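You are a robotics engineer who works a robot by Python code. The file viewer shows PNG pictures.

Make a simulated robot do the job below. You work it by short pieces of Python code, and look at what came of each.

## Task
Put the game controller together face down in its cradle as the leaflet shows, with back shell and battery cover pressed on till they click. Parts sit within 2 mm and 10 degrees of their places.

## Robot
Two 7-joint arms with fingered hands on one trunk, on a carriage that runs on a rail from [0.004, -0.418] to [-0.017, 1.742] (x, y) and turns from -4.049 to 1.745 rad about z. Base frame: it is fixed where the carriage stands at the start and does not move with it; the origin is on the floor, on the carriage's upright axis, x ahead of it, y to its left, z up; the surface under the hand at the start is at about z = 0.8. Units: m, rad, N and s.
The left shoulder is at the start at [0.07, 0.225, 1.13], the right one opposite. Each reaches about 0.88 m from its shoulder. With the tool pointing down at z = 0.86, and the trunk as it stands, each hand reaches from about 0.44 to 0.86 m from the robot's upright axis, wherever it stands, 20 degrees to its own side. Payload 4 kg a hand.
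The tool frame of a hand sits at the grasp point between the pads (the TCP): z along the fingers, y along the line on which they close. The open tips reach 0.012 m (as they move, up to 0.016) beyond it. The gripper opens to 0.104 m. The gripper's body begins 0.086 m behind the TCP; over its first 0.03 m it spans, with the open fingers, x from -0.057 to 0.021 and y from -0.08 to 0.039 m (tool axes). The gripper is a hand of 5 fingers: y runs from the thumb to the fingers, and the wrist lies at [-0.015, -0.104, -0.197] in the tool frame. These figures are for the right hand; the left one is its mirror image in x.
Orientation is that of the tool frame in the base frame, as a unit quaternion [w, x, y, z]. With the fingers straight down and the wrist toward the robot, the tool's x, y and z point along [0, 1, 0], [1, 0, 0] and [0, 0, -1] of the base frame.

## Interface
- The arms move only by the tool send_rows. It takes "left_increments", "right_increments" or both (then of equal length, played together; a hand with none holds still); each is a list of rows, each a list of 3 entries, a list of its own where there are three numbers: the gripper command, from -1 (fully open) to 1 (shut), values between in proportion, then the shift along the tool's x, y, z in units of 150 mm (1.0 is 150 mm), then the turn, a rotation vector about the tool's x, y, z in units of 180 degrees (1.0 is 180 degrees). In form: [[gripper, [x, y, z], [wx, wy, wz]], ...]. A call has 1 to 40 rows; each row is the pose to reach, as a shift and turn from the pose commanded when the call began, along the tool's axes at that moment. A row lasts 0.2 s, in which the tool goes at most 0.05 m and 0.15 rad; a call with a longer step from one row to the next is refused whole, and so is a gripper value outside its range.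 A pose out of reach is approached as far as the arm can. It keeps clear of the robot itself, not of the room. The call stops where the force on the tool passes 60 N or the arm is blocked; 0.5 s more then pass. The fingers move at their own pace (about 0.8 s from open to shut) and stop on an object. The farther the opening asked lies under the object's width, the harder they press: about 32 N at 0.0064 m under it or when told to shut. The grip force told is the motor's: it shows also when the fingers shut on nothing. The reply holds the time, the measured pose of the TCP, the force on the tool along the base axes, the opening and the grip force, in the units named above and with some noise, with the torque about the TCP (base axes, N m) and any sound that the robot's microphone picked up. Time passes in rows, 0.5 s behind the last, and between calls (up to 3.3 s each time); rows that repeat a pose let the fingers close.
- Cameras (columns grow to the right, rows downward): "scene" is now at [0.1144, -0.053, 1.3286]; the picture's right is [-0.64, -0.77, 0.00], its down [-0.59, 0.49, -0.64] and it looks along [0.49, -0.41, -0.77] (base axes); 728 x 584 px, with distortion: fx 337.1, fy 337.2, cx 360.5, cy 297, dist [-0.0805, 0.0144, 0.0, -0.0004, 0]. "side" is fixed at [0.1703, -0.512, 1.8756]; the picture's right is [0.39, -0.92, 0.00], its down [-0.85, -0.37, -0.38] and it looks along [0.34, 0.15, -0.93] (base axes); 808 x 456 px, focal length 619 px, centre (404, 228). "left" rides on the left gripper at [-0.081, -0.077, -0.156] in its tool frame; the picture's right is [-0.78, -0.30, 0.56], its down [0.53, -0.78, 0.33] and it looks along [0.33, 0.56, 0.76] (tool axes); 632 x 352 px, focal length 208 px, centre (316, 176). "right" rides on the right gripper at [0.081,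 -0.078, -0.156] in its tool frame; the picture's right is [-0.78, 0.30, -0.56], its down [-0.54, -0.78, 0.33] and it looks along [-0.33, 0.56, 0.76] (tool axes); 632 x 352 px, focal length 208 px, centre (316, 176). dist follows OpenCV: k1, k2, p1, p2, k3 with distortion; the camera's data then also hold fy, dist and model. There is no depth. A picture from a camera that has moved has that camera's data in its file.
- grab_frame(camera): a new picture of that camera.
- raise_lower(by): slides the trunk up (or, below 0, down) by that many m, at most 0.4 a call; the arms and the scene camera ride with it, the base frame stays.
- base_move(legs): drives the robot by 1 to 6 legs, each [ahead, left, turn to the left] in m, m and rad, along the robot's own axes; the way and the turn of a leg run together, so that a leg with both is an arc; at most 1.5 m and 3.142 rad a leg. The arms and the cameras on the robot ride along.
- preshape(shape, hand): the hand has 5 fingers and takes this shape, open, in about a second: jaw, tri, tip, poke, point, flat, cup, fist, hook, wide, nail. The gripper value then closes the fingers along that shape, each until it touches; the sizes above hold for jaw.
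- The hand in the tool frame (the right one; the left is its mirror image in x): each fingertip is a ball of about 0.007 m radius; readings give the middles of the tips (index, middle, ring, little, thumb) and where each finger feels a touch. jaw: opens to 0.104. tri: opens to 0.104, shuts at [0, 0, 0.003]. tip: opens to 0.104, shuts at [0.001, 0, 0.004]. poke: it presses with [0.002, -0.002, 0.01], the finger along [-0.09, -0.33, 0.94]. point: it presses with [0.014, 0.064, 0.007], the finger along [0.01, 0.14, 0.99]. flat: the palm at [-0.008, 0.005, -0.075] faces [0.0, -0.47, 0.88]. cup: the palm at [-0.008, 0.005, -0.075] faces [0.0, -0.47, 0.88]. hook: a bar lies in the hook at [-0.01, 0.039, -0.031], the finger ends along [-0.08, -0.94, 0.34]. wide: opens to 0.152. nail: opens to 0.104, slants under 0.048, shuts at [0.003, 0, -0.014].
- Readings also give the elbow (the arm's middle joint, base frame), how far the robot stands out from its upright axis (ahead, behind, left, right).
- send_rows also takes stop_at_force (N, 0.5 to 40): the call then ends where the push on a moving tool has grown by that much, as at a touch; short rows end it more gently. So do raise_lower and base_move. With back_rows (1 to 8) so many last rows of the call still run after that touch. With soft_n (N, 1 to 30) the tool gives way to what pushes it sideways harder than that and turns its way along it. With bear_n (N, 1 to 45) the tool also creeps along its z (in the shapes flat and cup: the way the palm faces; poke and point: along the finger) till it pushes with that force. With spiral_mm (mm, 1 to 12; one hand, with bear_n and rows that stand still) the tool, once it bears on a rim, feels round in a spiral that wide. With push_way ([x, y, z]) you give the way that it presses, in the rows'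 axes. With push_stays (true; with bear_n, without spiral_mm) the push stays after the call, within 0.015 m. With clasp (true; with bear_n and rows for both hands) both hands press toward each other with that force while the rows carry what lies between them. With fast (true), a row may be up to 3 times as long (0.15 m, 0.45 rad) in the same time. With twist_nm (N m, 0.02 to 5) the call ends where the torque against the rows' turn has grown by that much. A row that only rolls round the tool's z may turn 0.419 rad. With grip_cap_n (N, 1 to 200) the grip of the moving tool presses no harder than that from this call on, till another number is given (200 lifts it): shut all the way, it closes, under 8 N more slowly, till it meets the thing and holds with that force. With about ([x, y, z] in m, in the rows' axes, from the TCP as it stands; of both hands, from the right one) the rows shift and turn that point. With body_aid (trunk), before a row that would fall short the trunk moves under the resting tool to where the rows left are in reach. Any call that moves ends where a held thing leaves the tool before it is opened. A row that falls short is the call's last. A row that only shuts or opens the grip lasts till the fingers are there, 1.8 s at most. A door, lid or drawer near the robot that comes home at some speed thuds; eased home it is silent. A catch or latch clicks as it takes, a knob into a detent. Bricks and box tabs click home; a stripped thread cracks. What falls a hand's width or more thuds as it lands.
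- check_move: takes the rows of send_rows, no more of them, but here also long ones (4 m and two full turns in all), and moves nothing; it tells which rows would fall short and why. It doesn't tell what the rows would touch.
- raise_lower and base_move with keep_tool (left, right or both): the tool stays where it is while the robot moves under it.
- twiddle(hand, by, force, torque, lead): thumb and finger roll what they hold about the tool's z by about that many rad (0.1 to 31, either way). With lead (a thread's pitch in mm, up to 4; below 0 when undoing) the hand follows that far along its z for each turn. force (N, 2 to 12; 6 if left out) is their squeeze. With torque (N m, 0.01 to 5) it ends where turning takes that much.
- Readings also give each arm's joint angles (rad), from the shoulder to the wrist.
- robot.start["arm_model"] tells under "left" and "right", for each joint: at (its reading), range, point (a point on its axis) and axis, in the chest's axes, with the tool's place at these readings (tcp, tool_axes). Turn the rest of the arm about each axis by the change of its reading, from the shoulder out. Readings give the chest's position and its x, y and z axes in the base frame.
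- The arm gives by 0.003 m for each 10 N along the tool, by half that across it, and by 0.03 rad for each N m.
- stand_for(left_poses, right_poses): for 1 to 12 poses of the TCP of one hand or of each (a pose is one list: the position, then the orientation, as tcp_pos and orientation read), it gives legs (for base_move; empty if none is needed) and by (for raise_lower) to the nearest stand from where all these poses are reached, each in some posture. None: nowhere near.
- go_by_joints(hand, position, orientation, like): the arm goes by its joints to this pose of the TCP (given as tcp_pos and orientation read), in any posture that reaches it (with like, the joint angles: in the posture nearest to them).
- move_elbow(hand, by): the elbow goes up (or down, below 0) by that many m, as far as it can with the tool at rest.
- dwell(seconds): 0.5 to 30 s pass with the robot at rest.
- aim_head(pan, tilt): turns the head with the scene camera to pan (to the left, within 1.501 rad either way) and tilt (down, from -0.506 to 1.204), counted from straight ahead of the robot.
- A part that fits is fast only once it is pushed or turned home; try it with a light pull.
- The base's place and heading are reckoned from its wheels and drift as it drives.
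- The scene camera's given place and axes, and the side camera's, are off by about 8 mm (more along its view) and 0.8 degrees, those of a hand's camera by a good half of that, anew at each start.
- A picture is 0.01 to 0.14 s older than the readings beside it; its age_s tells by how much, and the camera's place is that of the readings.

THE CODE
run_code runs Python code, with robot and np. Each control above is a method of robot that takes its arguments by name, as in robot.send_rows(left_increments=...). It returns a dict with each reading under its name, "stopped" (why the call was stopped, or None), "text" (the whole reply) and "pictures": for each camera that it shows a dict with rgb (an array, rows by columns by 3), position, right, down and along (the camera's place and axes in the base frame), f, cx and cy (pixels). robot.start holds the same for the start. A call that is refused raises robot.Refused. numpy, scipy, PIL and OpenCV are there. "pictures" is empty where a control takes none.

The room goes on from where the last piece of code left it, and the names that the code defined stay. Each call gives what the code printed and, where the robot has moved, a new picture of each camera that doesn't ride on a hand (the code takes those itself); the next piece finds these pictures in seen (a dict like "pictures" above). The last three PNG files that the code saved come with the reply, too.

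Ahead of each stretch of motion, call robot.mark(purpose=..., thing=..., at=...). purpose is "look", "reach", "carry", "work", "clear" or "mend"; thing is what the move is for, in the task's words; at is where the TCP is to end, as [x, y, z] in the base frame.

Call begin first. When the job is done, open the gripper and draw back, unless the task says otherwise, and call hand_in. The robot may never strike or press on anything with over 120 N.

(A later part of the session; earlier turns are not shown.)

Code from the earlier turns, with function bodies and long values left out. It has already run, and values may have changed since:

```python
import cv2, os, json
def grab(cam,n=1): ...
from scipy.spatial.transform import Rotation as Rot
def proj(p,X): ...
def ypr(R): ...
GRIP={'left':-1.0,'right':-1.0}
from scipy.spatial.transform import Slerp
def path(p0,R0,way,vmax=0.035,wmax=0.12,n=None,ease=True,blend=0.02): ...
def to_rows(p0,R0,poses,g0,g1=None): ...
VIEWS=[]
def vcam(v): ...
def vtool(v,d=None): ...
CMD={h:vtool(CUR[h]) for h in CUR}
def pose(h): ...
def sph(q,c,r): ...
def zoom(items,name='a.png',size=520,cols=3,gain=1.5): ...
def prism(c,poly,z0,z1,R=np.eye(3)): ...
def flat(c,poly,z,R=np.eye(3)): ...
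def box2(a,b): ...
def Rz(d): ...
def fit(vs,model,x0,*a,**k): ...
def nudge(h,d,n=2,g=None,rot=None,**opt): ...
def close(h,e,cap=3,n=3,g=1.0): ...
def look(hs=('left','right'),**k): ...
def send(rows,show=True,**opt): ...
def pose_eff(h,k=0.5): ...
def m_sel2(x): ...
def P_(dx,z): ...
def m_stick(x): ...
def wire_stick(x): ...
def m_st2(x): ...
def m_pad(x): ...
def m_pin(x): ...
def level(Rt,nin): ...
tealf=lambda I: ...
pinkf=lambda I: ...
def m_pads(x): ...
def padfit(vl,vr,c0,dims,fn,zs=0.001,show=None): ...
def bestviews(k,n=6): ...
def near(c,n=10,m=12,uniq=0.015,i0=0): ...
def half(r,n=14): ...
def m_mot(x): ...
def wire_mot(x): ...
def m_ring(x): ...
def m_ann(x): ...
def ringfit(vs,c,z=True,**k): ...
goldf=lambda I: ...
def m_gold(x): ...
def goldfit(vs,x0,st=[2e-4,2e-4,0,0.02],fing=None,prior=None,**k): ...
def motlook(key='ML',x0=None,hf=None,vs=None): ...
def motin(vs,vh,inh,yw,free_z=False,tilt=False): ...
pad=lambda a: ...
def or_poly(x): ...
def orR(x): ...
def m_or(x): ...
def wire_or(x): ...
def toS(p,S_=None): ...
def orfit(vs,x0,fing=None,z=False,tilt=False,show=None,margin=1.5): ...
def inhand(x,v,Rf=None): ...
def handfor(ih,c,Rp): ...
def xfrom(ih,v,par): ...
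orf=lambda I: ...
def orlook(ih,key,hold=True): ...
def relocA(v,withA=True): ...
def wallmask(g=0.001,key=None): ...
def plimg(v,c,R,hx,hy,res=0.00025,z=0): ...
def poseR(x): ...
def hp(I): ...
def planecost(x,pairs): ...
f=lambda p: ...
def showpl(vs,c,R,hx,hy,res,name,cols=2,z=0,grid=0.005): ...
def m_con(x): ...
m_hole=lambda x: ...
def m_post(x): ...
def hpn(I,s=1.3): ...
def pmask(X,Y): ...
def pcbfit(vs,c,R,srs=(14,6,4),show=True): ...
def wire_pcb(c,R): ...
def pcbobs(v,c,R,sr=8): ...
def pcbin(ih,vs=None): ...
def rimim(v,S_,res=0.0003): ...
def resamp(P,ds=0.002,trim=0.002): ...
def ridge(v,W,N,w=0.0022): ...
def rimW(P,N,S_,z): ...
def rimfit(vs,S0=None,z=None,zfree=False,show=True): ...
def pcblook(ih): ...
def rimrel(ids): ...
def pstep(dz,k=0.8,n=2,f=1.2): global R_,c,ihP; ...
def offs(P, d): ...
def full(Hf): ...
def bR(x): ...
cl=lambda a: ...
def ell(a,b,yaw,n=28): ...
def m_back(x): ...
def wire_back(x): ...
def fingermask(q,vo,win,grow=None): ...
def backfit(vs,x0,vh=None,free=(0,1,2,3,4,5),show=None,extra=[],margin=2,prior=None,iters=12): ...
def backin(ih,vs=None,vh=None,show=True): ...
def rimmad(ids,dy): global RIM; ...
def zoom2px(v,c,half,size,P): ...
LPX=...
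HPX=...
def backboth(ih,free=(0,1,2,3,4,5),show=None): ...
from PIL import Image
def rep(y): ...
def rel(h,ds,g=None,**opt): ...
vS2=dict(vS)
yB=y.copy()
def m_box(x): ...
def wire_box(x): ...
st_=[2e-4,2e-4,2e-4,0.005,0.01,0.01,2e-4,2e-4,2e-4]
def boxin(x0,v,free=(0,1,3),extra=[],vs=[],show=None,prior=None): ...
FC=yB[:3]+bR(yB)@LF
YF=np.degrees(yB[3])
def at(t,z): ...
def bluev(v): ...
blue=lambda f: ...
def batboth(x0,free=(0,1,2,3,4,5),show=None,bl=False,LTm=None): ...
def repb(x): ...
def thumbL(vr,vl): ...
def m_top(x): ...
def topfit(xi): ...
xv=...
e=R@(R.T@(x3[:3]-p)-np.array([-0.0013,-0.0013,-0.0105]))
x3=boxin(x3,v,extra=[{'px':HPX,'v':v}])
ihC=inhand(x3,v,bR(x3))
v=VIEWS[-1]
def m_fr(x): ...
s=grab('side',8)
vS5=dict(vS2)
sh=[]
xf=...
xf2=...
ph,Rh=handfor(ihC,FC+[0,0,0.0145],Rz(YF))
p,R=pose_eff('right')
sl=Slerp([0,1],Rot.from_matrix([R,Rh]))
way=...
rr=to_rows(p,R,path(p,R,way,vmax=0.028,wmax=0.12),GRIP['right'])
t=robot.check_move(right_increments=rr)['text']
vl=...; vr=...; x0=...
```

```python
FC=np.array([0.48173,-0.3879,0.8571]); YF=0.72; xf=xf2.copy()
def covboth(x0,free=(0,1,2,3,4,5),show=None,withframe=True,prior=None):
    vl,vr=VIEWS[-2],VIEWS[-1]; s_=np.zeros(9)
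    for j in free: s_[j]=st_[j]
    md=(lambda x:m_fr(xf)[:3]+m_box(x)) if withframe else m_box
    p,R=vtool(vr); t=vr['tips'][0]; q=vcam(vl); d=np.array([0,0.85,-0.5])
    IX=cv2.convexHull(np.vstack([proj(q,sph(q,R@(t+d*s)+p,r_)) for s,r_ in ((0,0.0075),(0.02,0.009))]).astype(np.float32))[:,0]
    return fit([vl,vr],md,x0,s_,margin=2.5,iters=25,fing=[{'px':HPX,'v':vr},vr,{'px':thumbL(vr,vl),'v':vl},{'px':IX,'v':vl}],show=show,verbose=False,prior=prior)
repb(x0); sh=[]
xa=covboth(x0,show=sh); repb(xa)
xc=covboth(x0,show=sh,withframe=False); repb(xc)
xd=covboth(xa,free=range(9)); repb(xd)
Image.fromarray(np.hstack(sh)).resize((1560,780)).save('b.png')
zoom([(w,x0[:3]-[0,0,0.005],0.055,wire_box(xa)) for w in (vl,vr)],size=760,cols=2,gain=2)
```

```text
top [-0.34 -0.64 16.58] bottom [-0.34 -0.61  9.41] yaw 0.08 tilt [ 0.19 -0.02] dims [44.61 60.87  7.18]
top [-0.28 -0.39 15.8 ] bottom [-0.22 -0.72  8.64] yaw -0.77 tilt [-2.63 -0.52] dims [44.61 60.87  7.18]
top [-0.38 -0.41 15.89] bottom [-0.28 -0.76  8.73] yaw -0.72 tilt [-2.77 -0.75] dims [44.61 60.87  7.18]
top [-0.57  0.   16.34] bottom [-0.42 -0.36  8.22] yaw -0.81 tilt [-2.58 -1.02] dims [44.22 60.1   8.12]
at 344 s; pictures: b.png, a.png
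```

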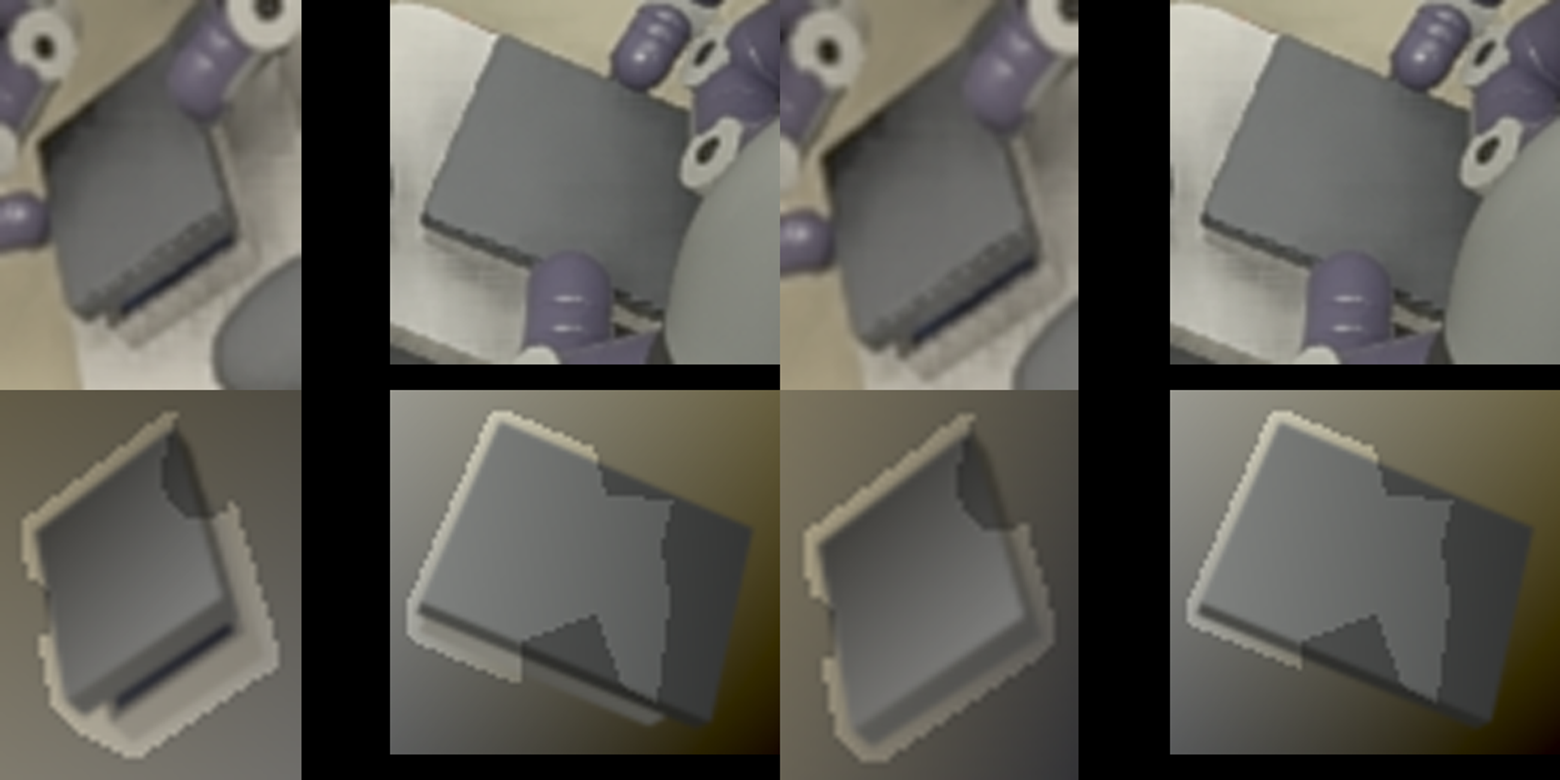

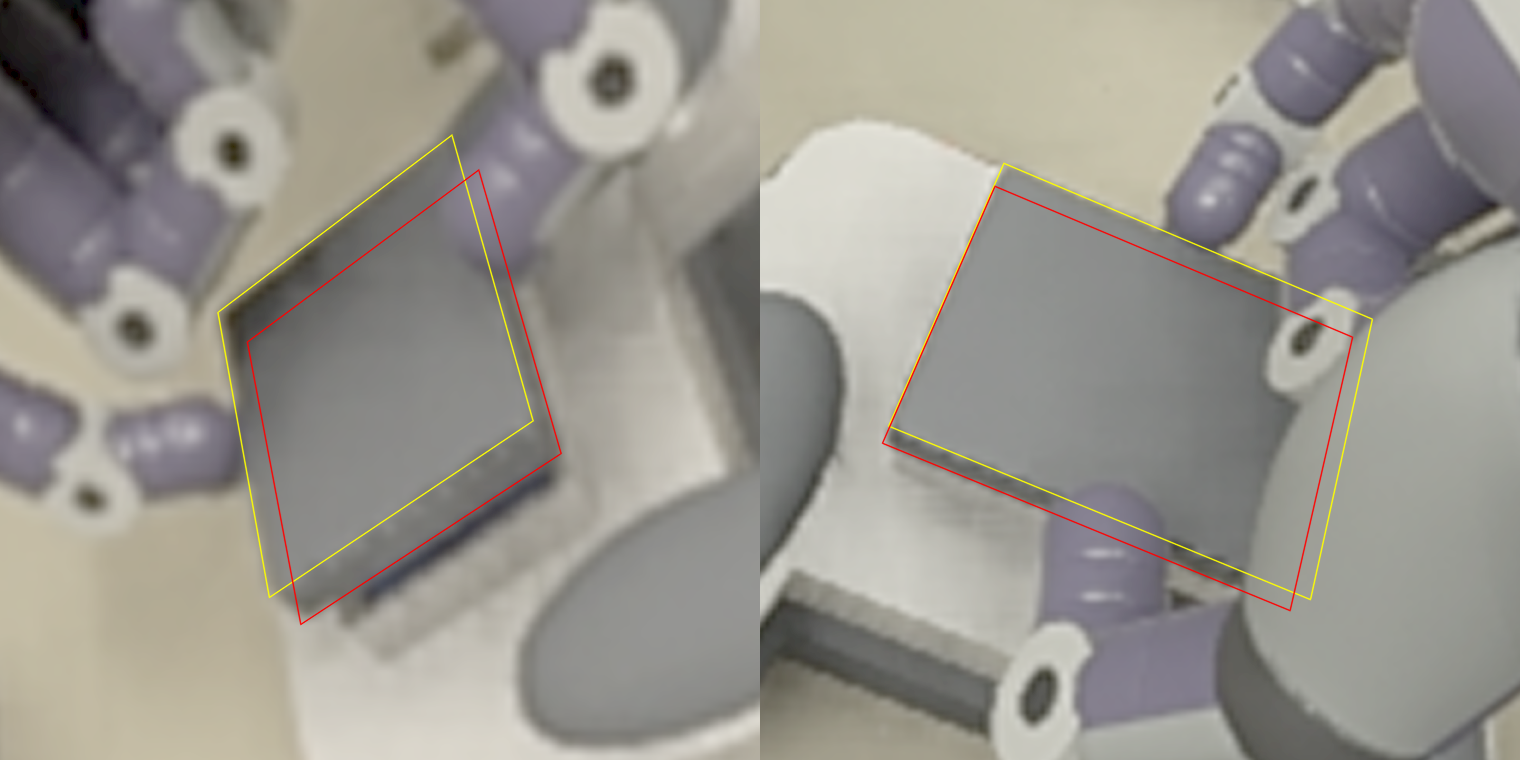

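```python
xm=(xa+xc)/2; ihC=inhand(xm,vr,bR(xm)); print(ihC[0]*1000)
ph,Rh=handfor(ihC,FC+[0,0,0.0090],Rz(YF)); print(ph,ypr(Rh))
p,R=pose_eff('right'); Rm=Slerp([0,1],Rot.from_matrix([R,Rh]))(0.75).as_matrix()
r=send({'right_increments':to_rows(p,R,path(p,R,[((p+ph)/2,Rm),(ph,Rh)],n=3,ease=False,blend=0),GRIP['right'])},stop_at_force=2.5)
look(('left','right'),n=6); vl,vr=VIEWS[-2],VIEWS[-1]
x0=np.r_[xfrom(ihC,vr,[])[:6],xv[6:]]; repb(x0)
xa=covboth(x0); repb(xa)
xc=covboth(x0,withframe=False); repb(xc)
zoom([(w,x0[:3]-[0,0,0.005],0.055,[]) for w in (vl,vr)],size=760,cols=2,gain=2)
```

```text
[-0.2969 -0.7458 -8.4147]
[ 0.4823 -0.3847  0.8583] [ 0.7586  0.7194 20.0583]
t 345.4 stopped: None
  right [0.4818, -0.3852, 0.8553] F [-0.1, -0.1, -0.1] T [0.01, 0.0, 0.0] open 0.04 gf 6.9 tips [0.0011, 0.027, -0.0136] [0.0012, -0.028, -0.0136]
  > right_touch: [[-0.0026, 0.0216, -0.0078], -, -, -, [-0.0019, -0.0239, -0.007]]
left view 329 tool [ 0.4913 -0.2104  0.8739] [-80.34  -0.35   0.03] n,res,sd 42 0.07 0.1 vs cmd [-1.2 -0.6 -1.2]
right view 330 tool [ 0.4828 -0.3853  0.8573] [ 0.63  0.6  20.27] n,res,sd 31 0.06 0.11 vs cmd [ 0.5 -1.2 -1.2]
top [ 0.44 -0.58  8.02] bottom [ 0.46 -0.55  0.84] yaw -0.13 tilt [ 0.21 -0.12] dims [44.61 60.87  7.18]
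top [ 0.51 -0.56  8.22] bottom [ 0.5  -0.61  1.04] yaw 0.15 tilt [-0.34  0.05] dims [44.61 60.87  7.18]
top [ 0.51 -0.58  8.14] bottom [ 0.47 -0.65  0.97] yaw 0.25 tilt [-0.6   0.33] dims [44.61 60.87  7.18]
at 345 s; pictures: scene, side, a.png
```

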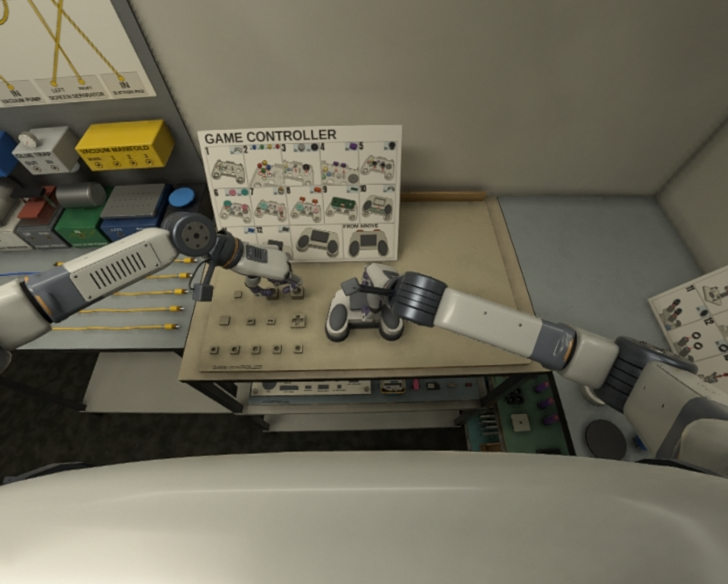

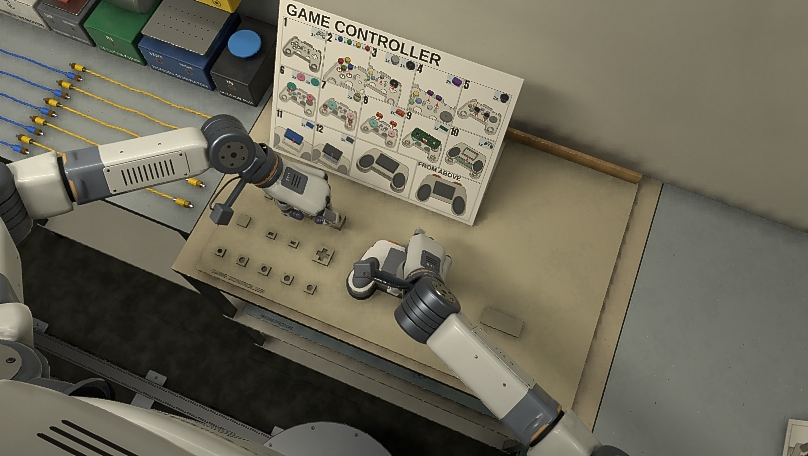

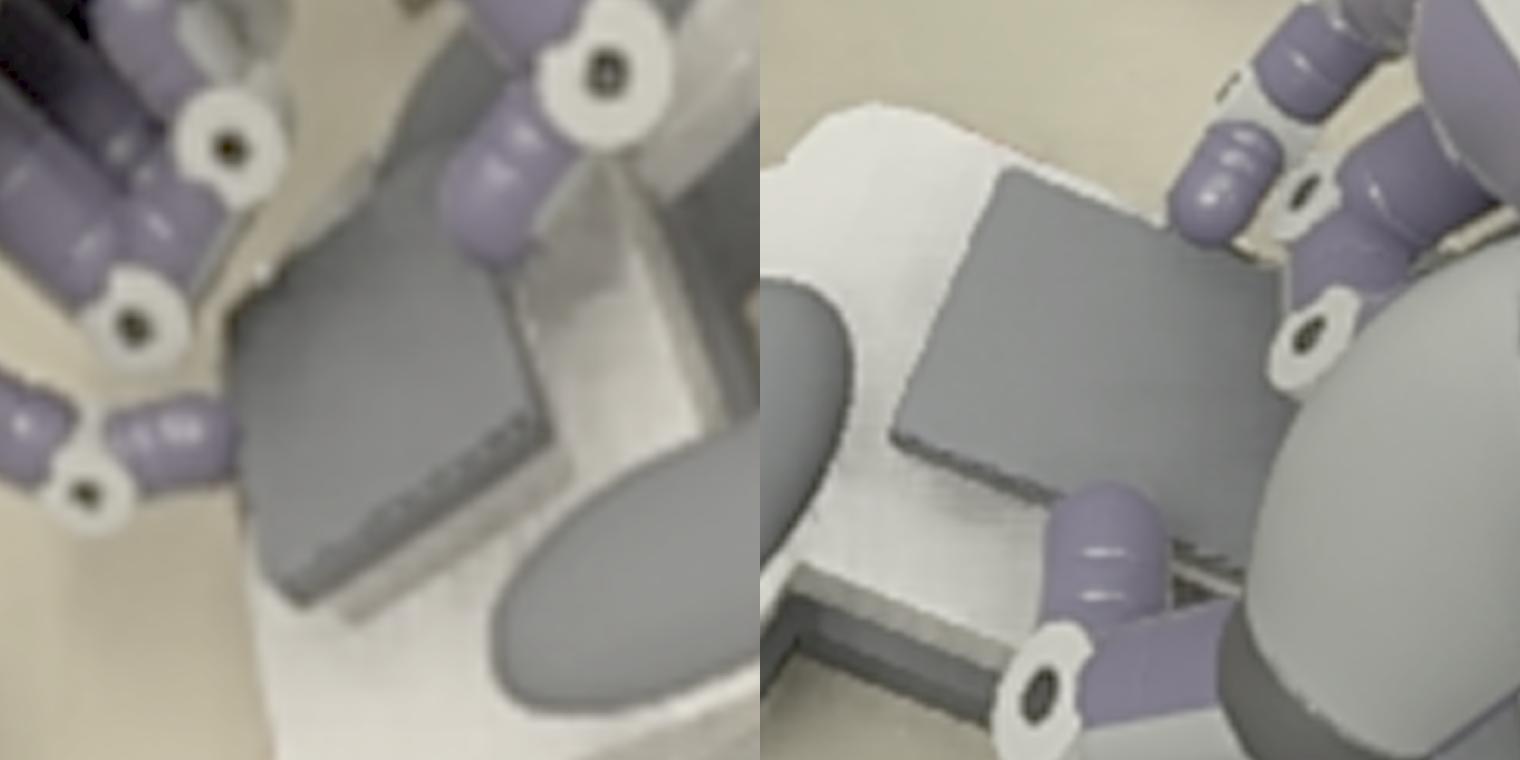

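```python
r=rel('right',[[-0.0005,0.0007,0.0],[-0.0005,0.0007,-0.0015],[-0.0005,0.0007,-0.0035]],stop_at_force=2.5)
look(('left','right'),n=6); vl,vr=VIEWS[-2],VIEWS[-1]
x0=np.r_[xfrom(ihC,vr,[])[:6],xv[6:]]; repb(x0)
xa=covboth(x0); repb(xa)
xc=covboth(x0,withframe=False); repb(xc)
zoom([(w,FC,0.055,[]) for w in (vl,vr)],size=760,cols=2,gain=2)
```

```text
t 346.8 stopped: stopped in row 3 (right hand): the force on the tool changed by as much as was asked; the commanded pose now lies on the row's line, as far along as the tool got
  right [0.4808, -0.3849, 0.8545] F [-0.1, 0.1, -0.4] T [-0.04, 0.0, -0.01] open 0.0401 gf 6.9 tips [0.0011, 0.027, -0.0136] [0.0012, -0.028, -0.0136]
  > right_touch: [[-0.0015, 0.0216, -0.0092], -, -, -, [-0.0026, -0.0227, -0.0065]]
  > stopped in row 3 (right hand): the force on the tool changed by as much as was asked; the commanded pose now lies on the row's line, as far along as the tool got
left view 331 tool [ 0.4912 -0.2105  0.874 ] [-80.35  -0.33   0.02] n,res,sd 41 0.07 0.1 vs cmd [-1.3 -0.7 -1.1]
right view 332 tool [ 0.4819 -0.3844  0.8559] [ 0.62  0.58 20.4 ] n,res,sd 29 0.05 0.11 vs cmd [-0.  0. -0.]
top [-0.49  0.28  6.55] bottom [-0.47  0.32 -0.63] yaw -0.15 tilt [ 0.35 -0.13] dims [44.61 60.87  7.18]
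top [-0.5   0.26  6.88] bottom [-0.49  0.28 -0.3 ] yaw 0.13 tilt [ 0.18 -0.06] dims [44.61 60.87  7.18]
top [-0.51  0.27  6.89] bottom [-0.54  0.23 -0.28] yaw 0.07 tilt [-0.36  0.21] dims [44.61 60.87  7.18]
at 347 s; pictures: scene, side, a.png
```

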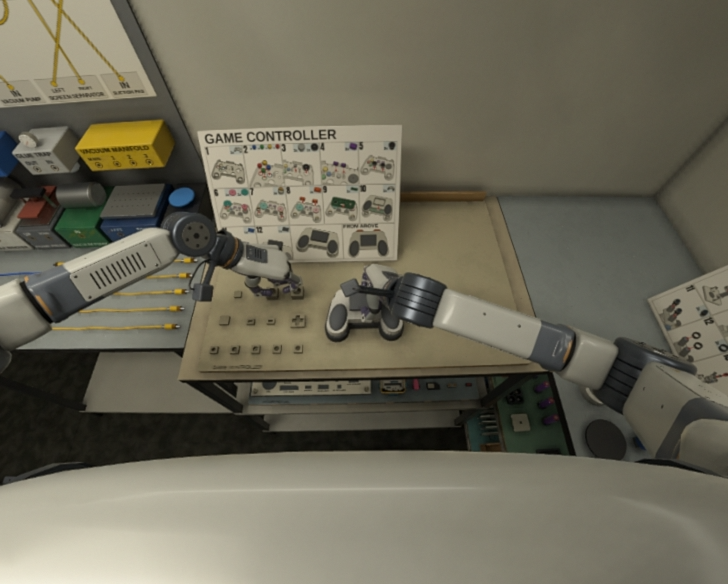

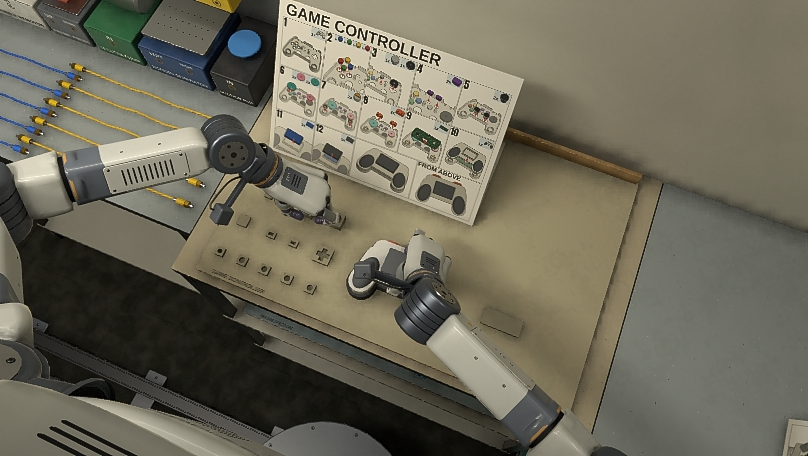

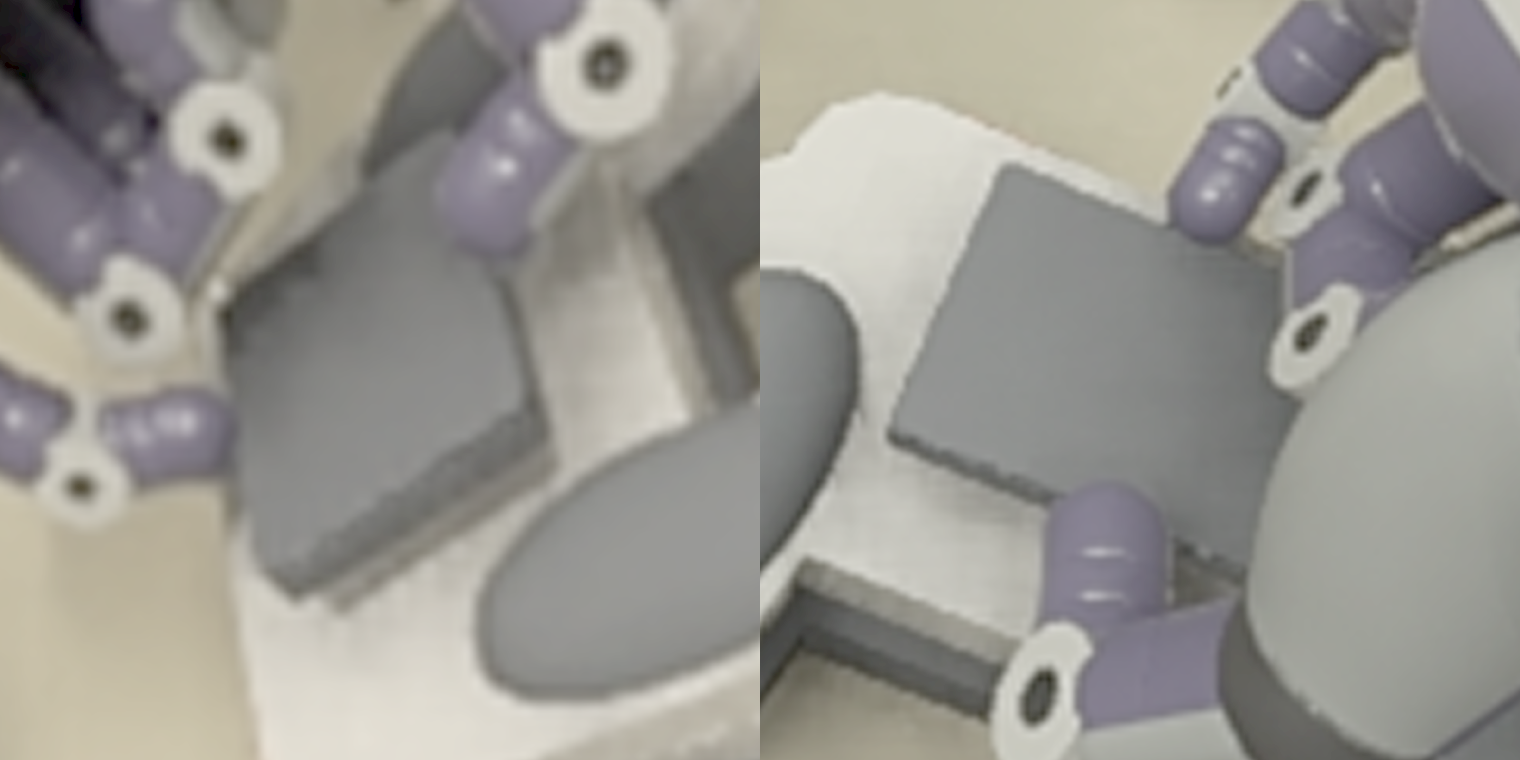

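```python
r=rel('right',[[0.0003,-0.0001,-0.0003],[0.0006,-0.0002,-0.0008],[0.0006,-0.0002,-0.0018],[0.0006,-0.0002,-0.003]],stop_at_force=4)
print([l for l in r['text'].split('\n') if 'heard' in l])
look(('left','right'),n=6); vl,vr=VIEWS[-2],VIEWS[-1]
x0=np.r_[xfrom(ihC,vr,[])[:6],xv[6:]]; repb(x0)
xa=covboth(x0); repb(xa)
xc=covboth(x0,withframe=False); repb(xc)
zoom([(w,FC,0.055,[]) for w in (vl,vr)],size=760,cols=2,gain=2)
```

```text
t 348.1 stopped: None
  right [0.4816, -0.3831, 0.8529] F [0.9, -0.8, 1.8] T [-0.04, -0.07, 0.02] open 0.0402 gf 5.6 tips [0.0012, 0.027, -0.0137] [0.001, -0.027, -0.0147]
  > right_touch: [[-0.0013, 0.0231, -0.0079], -, -, -, [-0.0016, -0.0215, -0.0085]]
[]
left view 333 tool [ 0.4911 -0.2103  0.874 ] [-80.35  -0.34   0.05] n,res,sd 40 0.07 0.1 vs cmd [-1.4 -0.5 -1.1]
right view 334 tool [ 0.4825 -0.3834  0.8539] [ 0.63  0.48 20.41] n,res,sd 30 0.05 0.11 vs cmd [0.  1.2 1. ]
top [0.11 1.3  4.59] bottom [ 0.14  1.34 -2.59] yaw -0.14 tilt [ 0.36 -0.24] dims [44.61 60.87  7.18]
top [1.22 1.45 5.24] bottom [ 0.95  0.63 -1.88] yaw 0.63 tilt [-6.6   2.13] dims [44.61 60.87  7.18]
top [1.35 1.52 4.64] bottom [ 1.19  0.64 -2.48] yaw 0.24 tilt [-7.05  1.22] dims [44.61 60.87  7.18]
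at 348 s; pictures: scene, side, a.png
```

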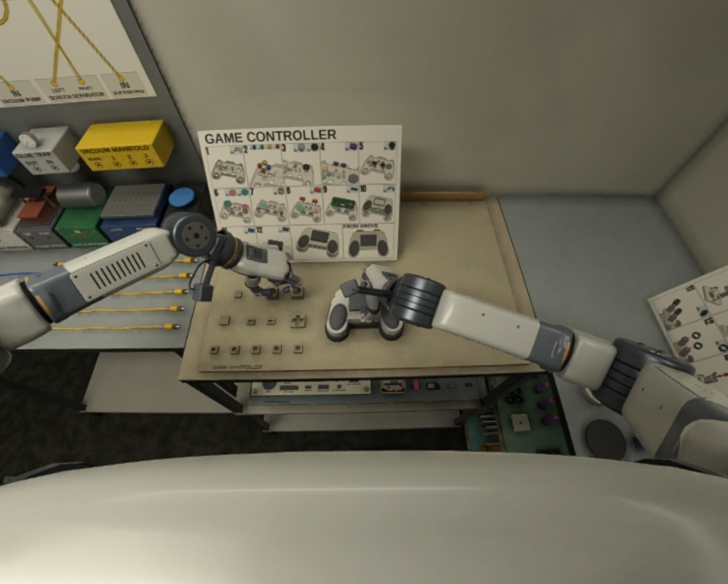

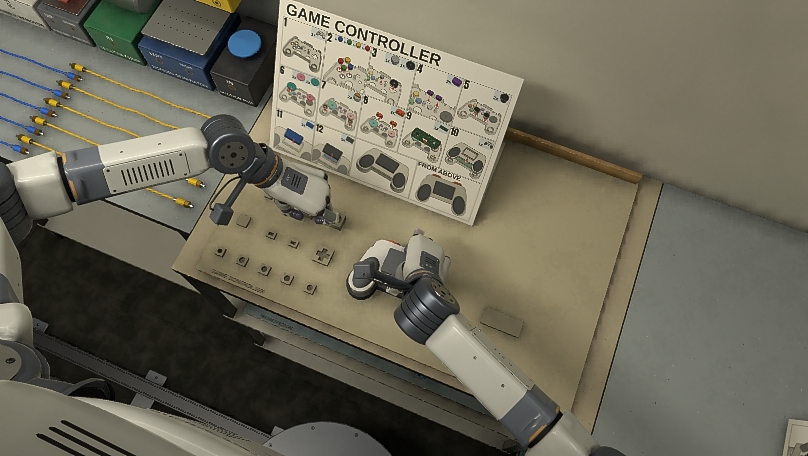

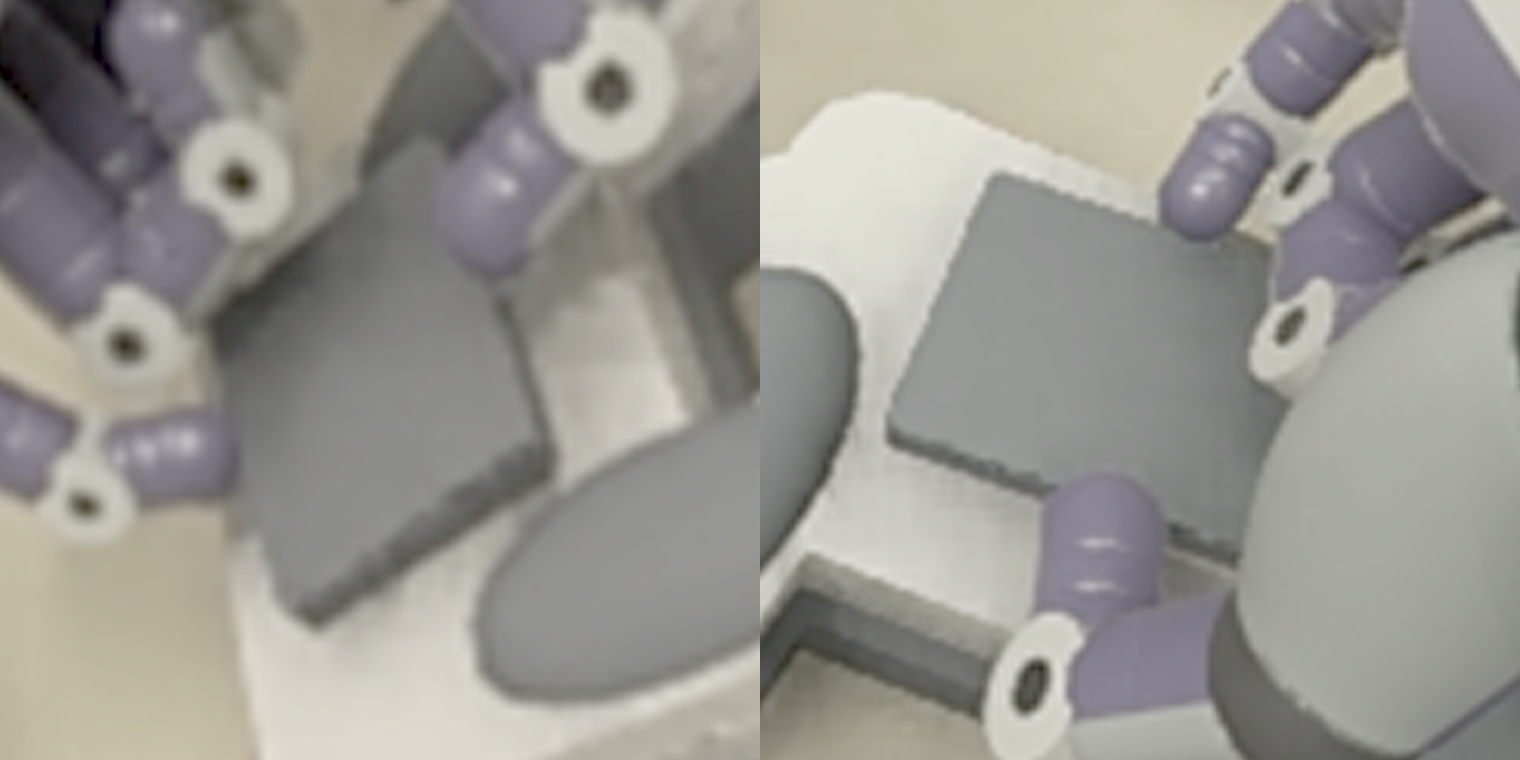

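```python
r=rel('right',[[-0.0003,-0.0007,0.0002],[-0.0005,-0.0014,0.0],[-0.0005,-0.0018,-0.0005]],stop_at_force=5)
print([l for l in r['text'].split('\n') if 'heard' in l])
look(('left','right'),n=6); vl,vr=VIEWS[-2],VIEWS[-1]
x0=np.r_[xfrom(ihC,vr,[])[:6],xv[6:]]; repb(x0); x0[4]=-0.05
xa=covboth(x0); repb(xa)
xc=covboth(x0,withframe=False); repb(xc)
zoom([(w,FC,0.055,[]) for w in (vl,vr)],size=760,cols=2,gain=2)
```

```text
t 349.1 stopped: None
  right [0.4815, -0.3849, 0.8515] F [-0.6, -0.2, 0.4] T [0.02, -0.01, 0.01] open 0.0402 gf 6.6 tips [0.0028, 0.0266, -0.0132] [0.0027, -0.028, -0.0142]
  > right_touch: [[-0.002, 0.0232, -0.0078], -, -, -, [-0.0024, -0.0222, -0.008]]
[]
left view 335 tool [ 0.4912 -0.2103  0.8741] [-80.36  -0.35  -0.01] n,res,sd 41 0.07 0.1 vs cmd [-1.3 -0.5 -1. ]
right view 336 tool [ 0.4822 -0.3855  0.8524] [ 0.63  0.62 20.42] n,res,sd 29 0.04 0.11 vs cmd [0.2 0.9 0. ]
top [-0.16 -0.83  3.1 ] bottom [-0.15 -0.78 -4.08] yaw -0.13 tilt [ 0.36 -0.09] dims [44.61 60.87  7.18]
top [ 0.47 -0.39  3.54] bottom [ 0.31 -0.67 -3.63] yaw 0.47 tilt [-2.22  1.29] dims [44.61 60.87  7.18]
top [ 0.71 -0.36  2.96] bottom [ 0.62 -0.68 -4.21] yaw 0.42 tilt [-2.52  0.77] dims [44.61 60.87  7.18]
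at 349 s; pictures: scene, side, a.png
```

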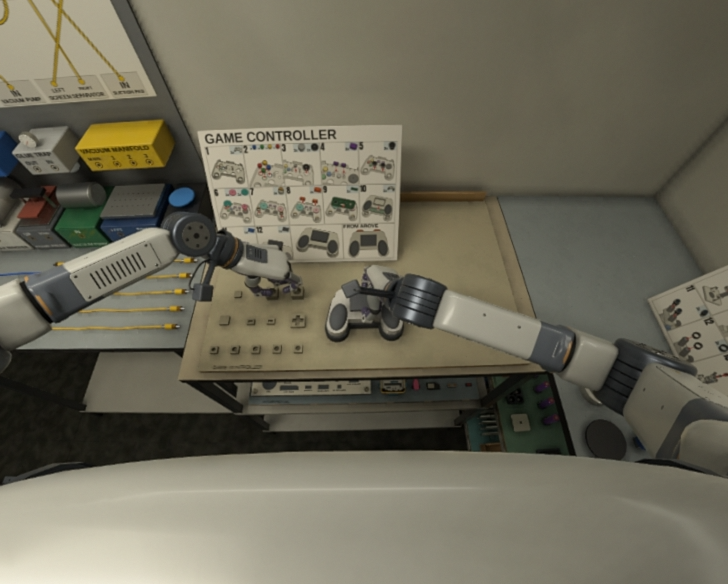

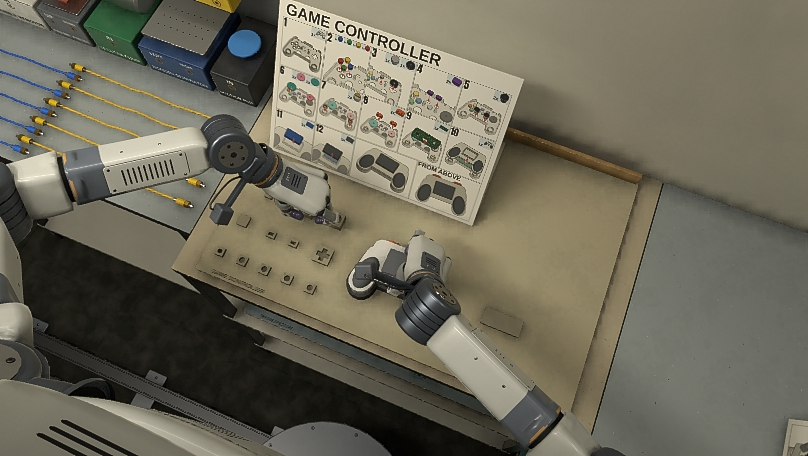

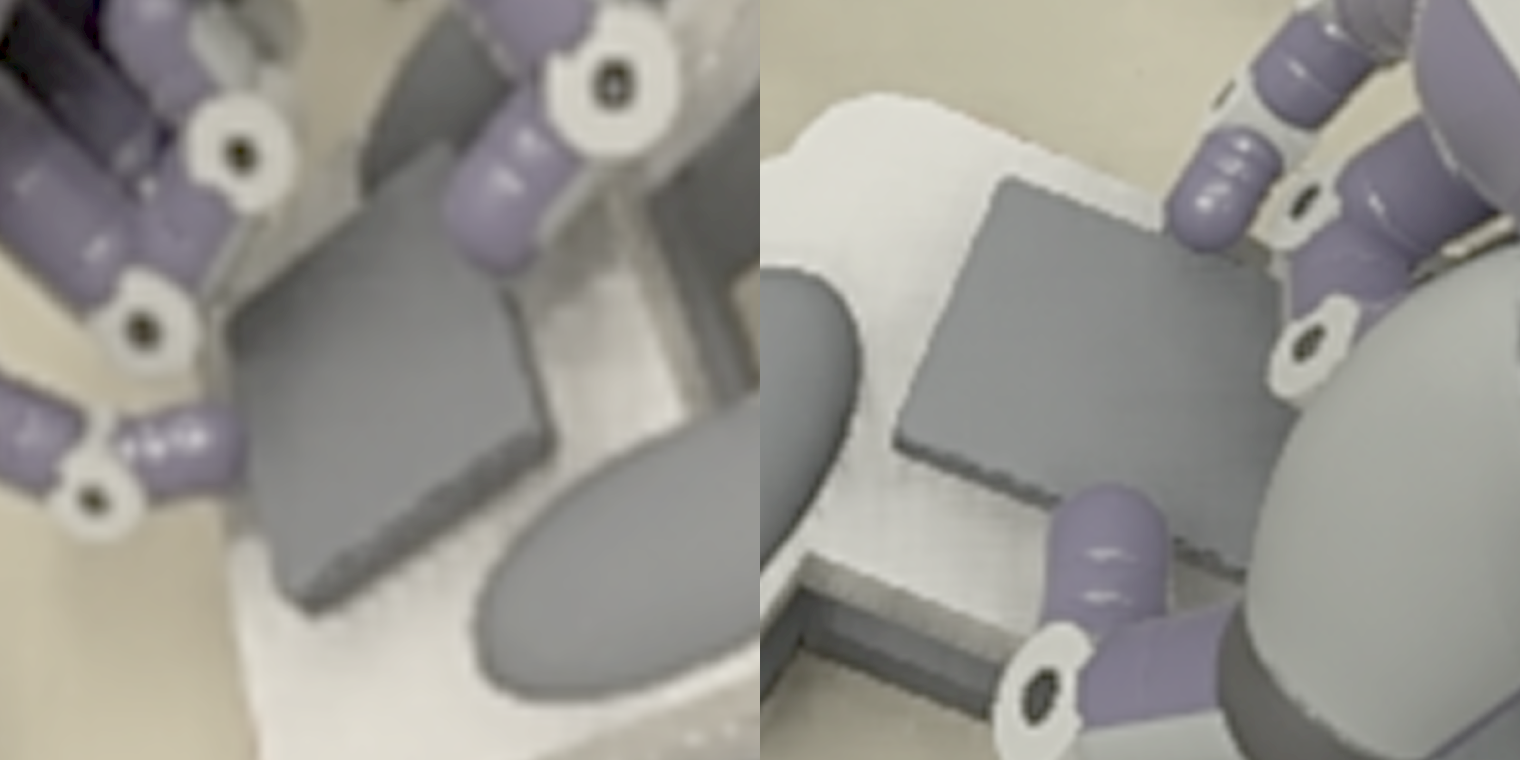

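```python
p,R=pose('right')
robot.mark(purpose='work',thing='battery cover',at=[float(a) for a in p-[0,0,0.003]])
r=nudge('right',[0,0,-0.008],n=8,stop_at_force=14)
print([l for l in r['text'].split('\n') if 'heard' in l])
look(('left','right'),n=6); vl,vr=VIEWS[-2],VIEWS[-1]
x0=np.r_[FC+[0,0,0.002],np.radians(YF),0,0,xv[6:]]
xa=covboth(x0); repb(xa)
xc=covboth(x0,withframe=False); repb(xc)
zoom([(w,FC,0.055,[]) for w in (vl,vr)],size=760,cols=2,gain=2)
```

```text
t 350.9 stopped: None
  right [0.4817, -0.385, 0.8487] F [0.6, -0.1, 8.6] T [-0.05, 0.0, 0.0] open 0.0405 gf 6.8 tips [0.0028, 0.0266, -0.0132] [0.0027, -0.028, -0.0142]
  > right_touch: [[-0.0009, 0.0227, -0.0087], -, -, -, [-0.0009, -0.022, -0.0076]]
  > heard: snap
['heard: snap']
left view 337 tool [ 0.4908 -0.2105  0.8741] [-80.32  -0.34   0.08] n,res,sd 42 0.08 0.1 vs cmd [-1.7 -0.7 -1. ]
right view 338 tool [ 0.4828 -0.3853  0.8497] [ 0.69  0.25 20.56] n,res,sd 32 0.06 0.11 vs cmd [0.8 1.1 5.4]
top [ 0.72 -0.25  1.74] bottom [ 0.71 -0.29 -5.43] yaw 0.58 tilt [-0.39  0.1 ] dims [44.61 60.87  7.18]
top [ 0.88 -0.23  1.35] bottom [ 0.91 -0.3  -5.82] yaw 0.56 tilt [-0.56 -0.22] dims [44.61 60.87  7.18]
at 351 s; pictures: scene, side, a.png
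```

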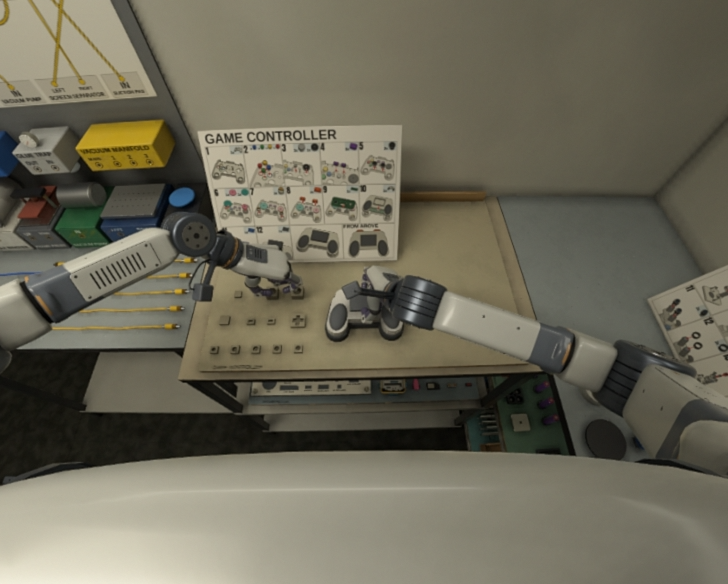

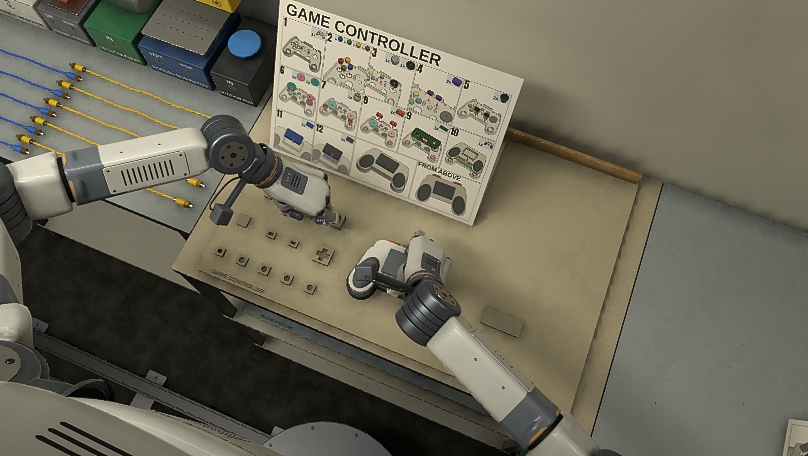

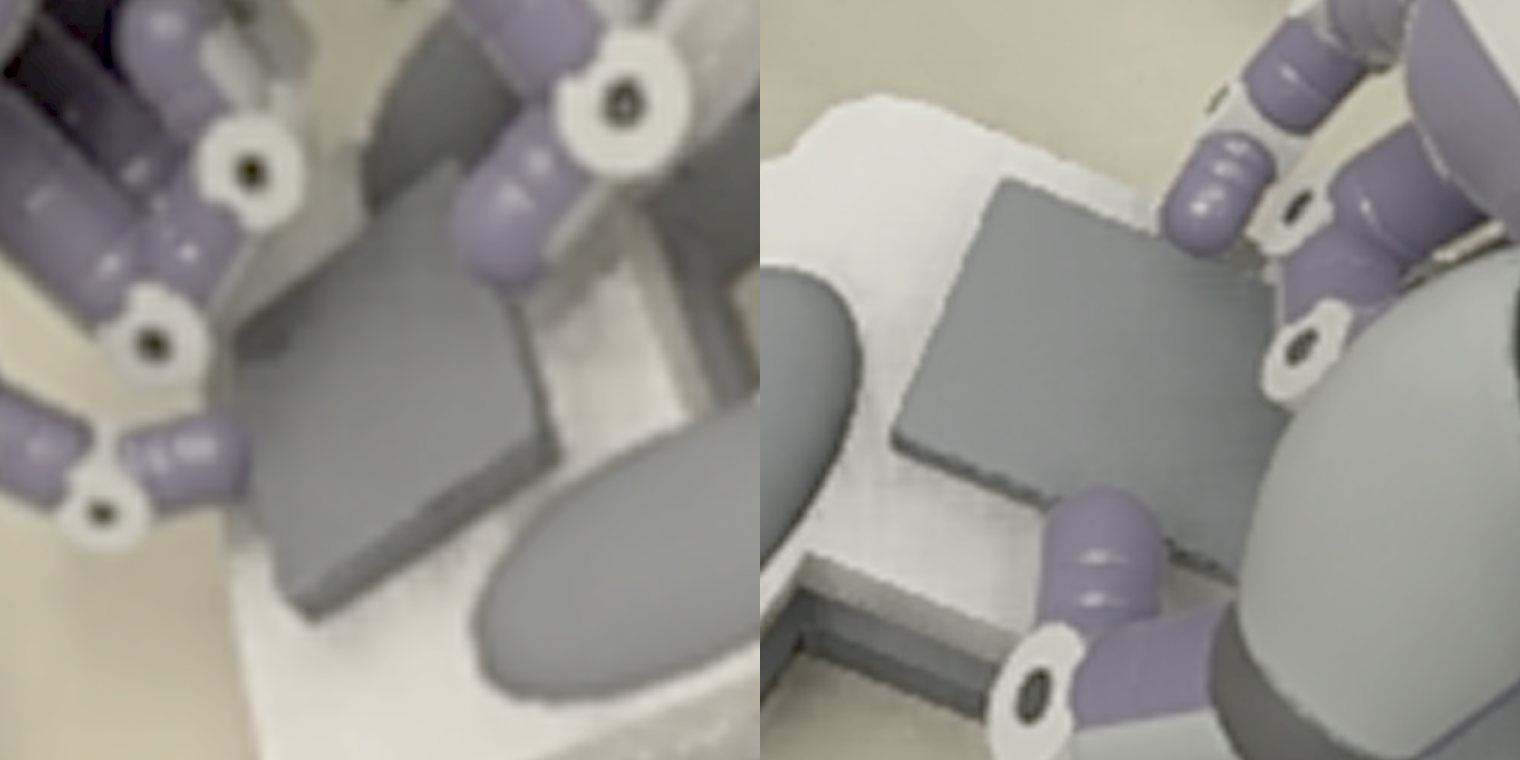

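```python
print(CMD['right'][0])
dz=0.8545-CMD['right'][0][2]
r=rel('right',[[0,0,dz*0.45],[0,0,dz*0.75],[0,0,dz*0.92],[0,0,dz],[0,0,dz],[0,0,dz]])
print([l for l in r['text'].split('\n') if 'heard' in l])
look(('left','right'),n=6); vl,vr=VIEWS[-2],VIEWS[-1]
xa=covboth(xa,withframe=False); repb(xa)
def backnow(vl,vr):
    hull={'hull':prism(xa[:3],box2(0.05,0.066),-0.011,0.001,bR(xa))}
    return backfit([vl,vr],yB,vr,extra=[{'px':LPX,'v':vl},hull],iters=16)
yy=backnow(vl,vr); rep(yy)
zoom([(w,FC+[-0.015,0.01,0],0.08,[]) for w in (vl,vr)],size=760,cols=2,gain=1.7)
```

```text
[ 0.482  -0.3864  0.8444]
t 352.5 stopped: None
  right [0.4807, -0.3857, 0.8527] F [-0.7, 0.6, -2.0] T [0.01, 0.0, 0.02] open 0.0396 gf 6.0 tips [0.001, 0.0263, -0.0128] [0.0014, -0.0285, -0.0149]
  > left_mean force: [0.11, -0.22, 0.08]
  > right_mean force: [-0.71, 0.44, -1.66]
  > right_touch: [[-0.0032, 0.0236, -0.0068], -, -, -, [-0.0021, -0.0225, -0.0069]]
[]
left view 339 tool [ 0.4914 -0.2104  0.8739] [-80.33  -0.34   0.03] n,res,sd 41 0.07 0.1 vs cmd [-1.1 -0.6 -1.2]
right view 340 tool [ 0.4822 -0.3852  0.8542] [ 0.64  0.61 20.42] n,res,sd 30 0.05 0.11 vs cmd [ 0.1  1.2 -0.3]
top [ 0.5  -0.28  3.3 ] bottom [ 0.58 -0.4  -3.87] yaw 0.06 tilt [-0.97 -0.66] dims [44.61 60.87  7.18]
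back vs rim [-0.23 -0.22] yaw 0.04 z 0.8506 tilt [-0.37 -0.53]
at 353 s; pictures: scene, side, a.png
```

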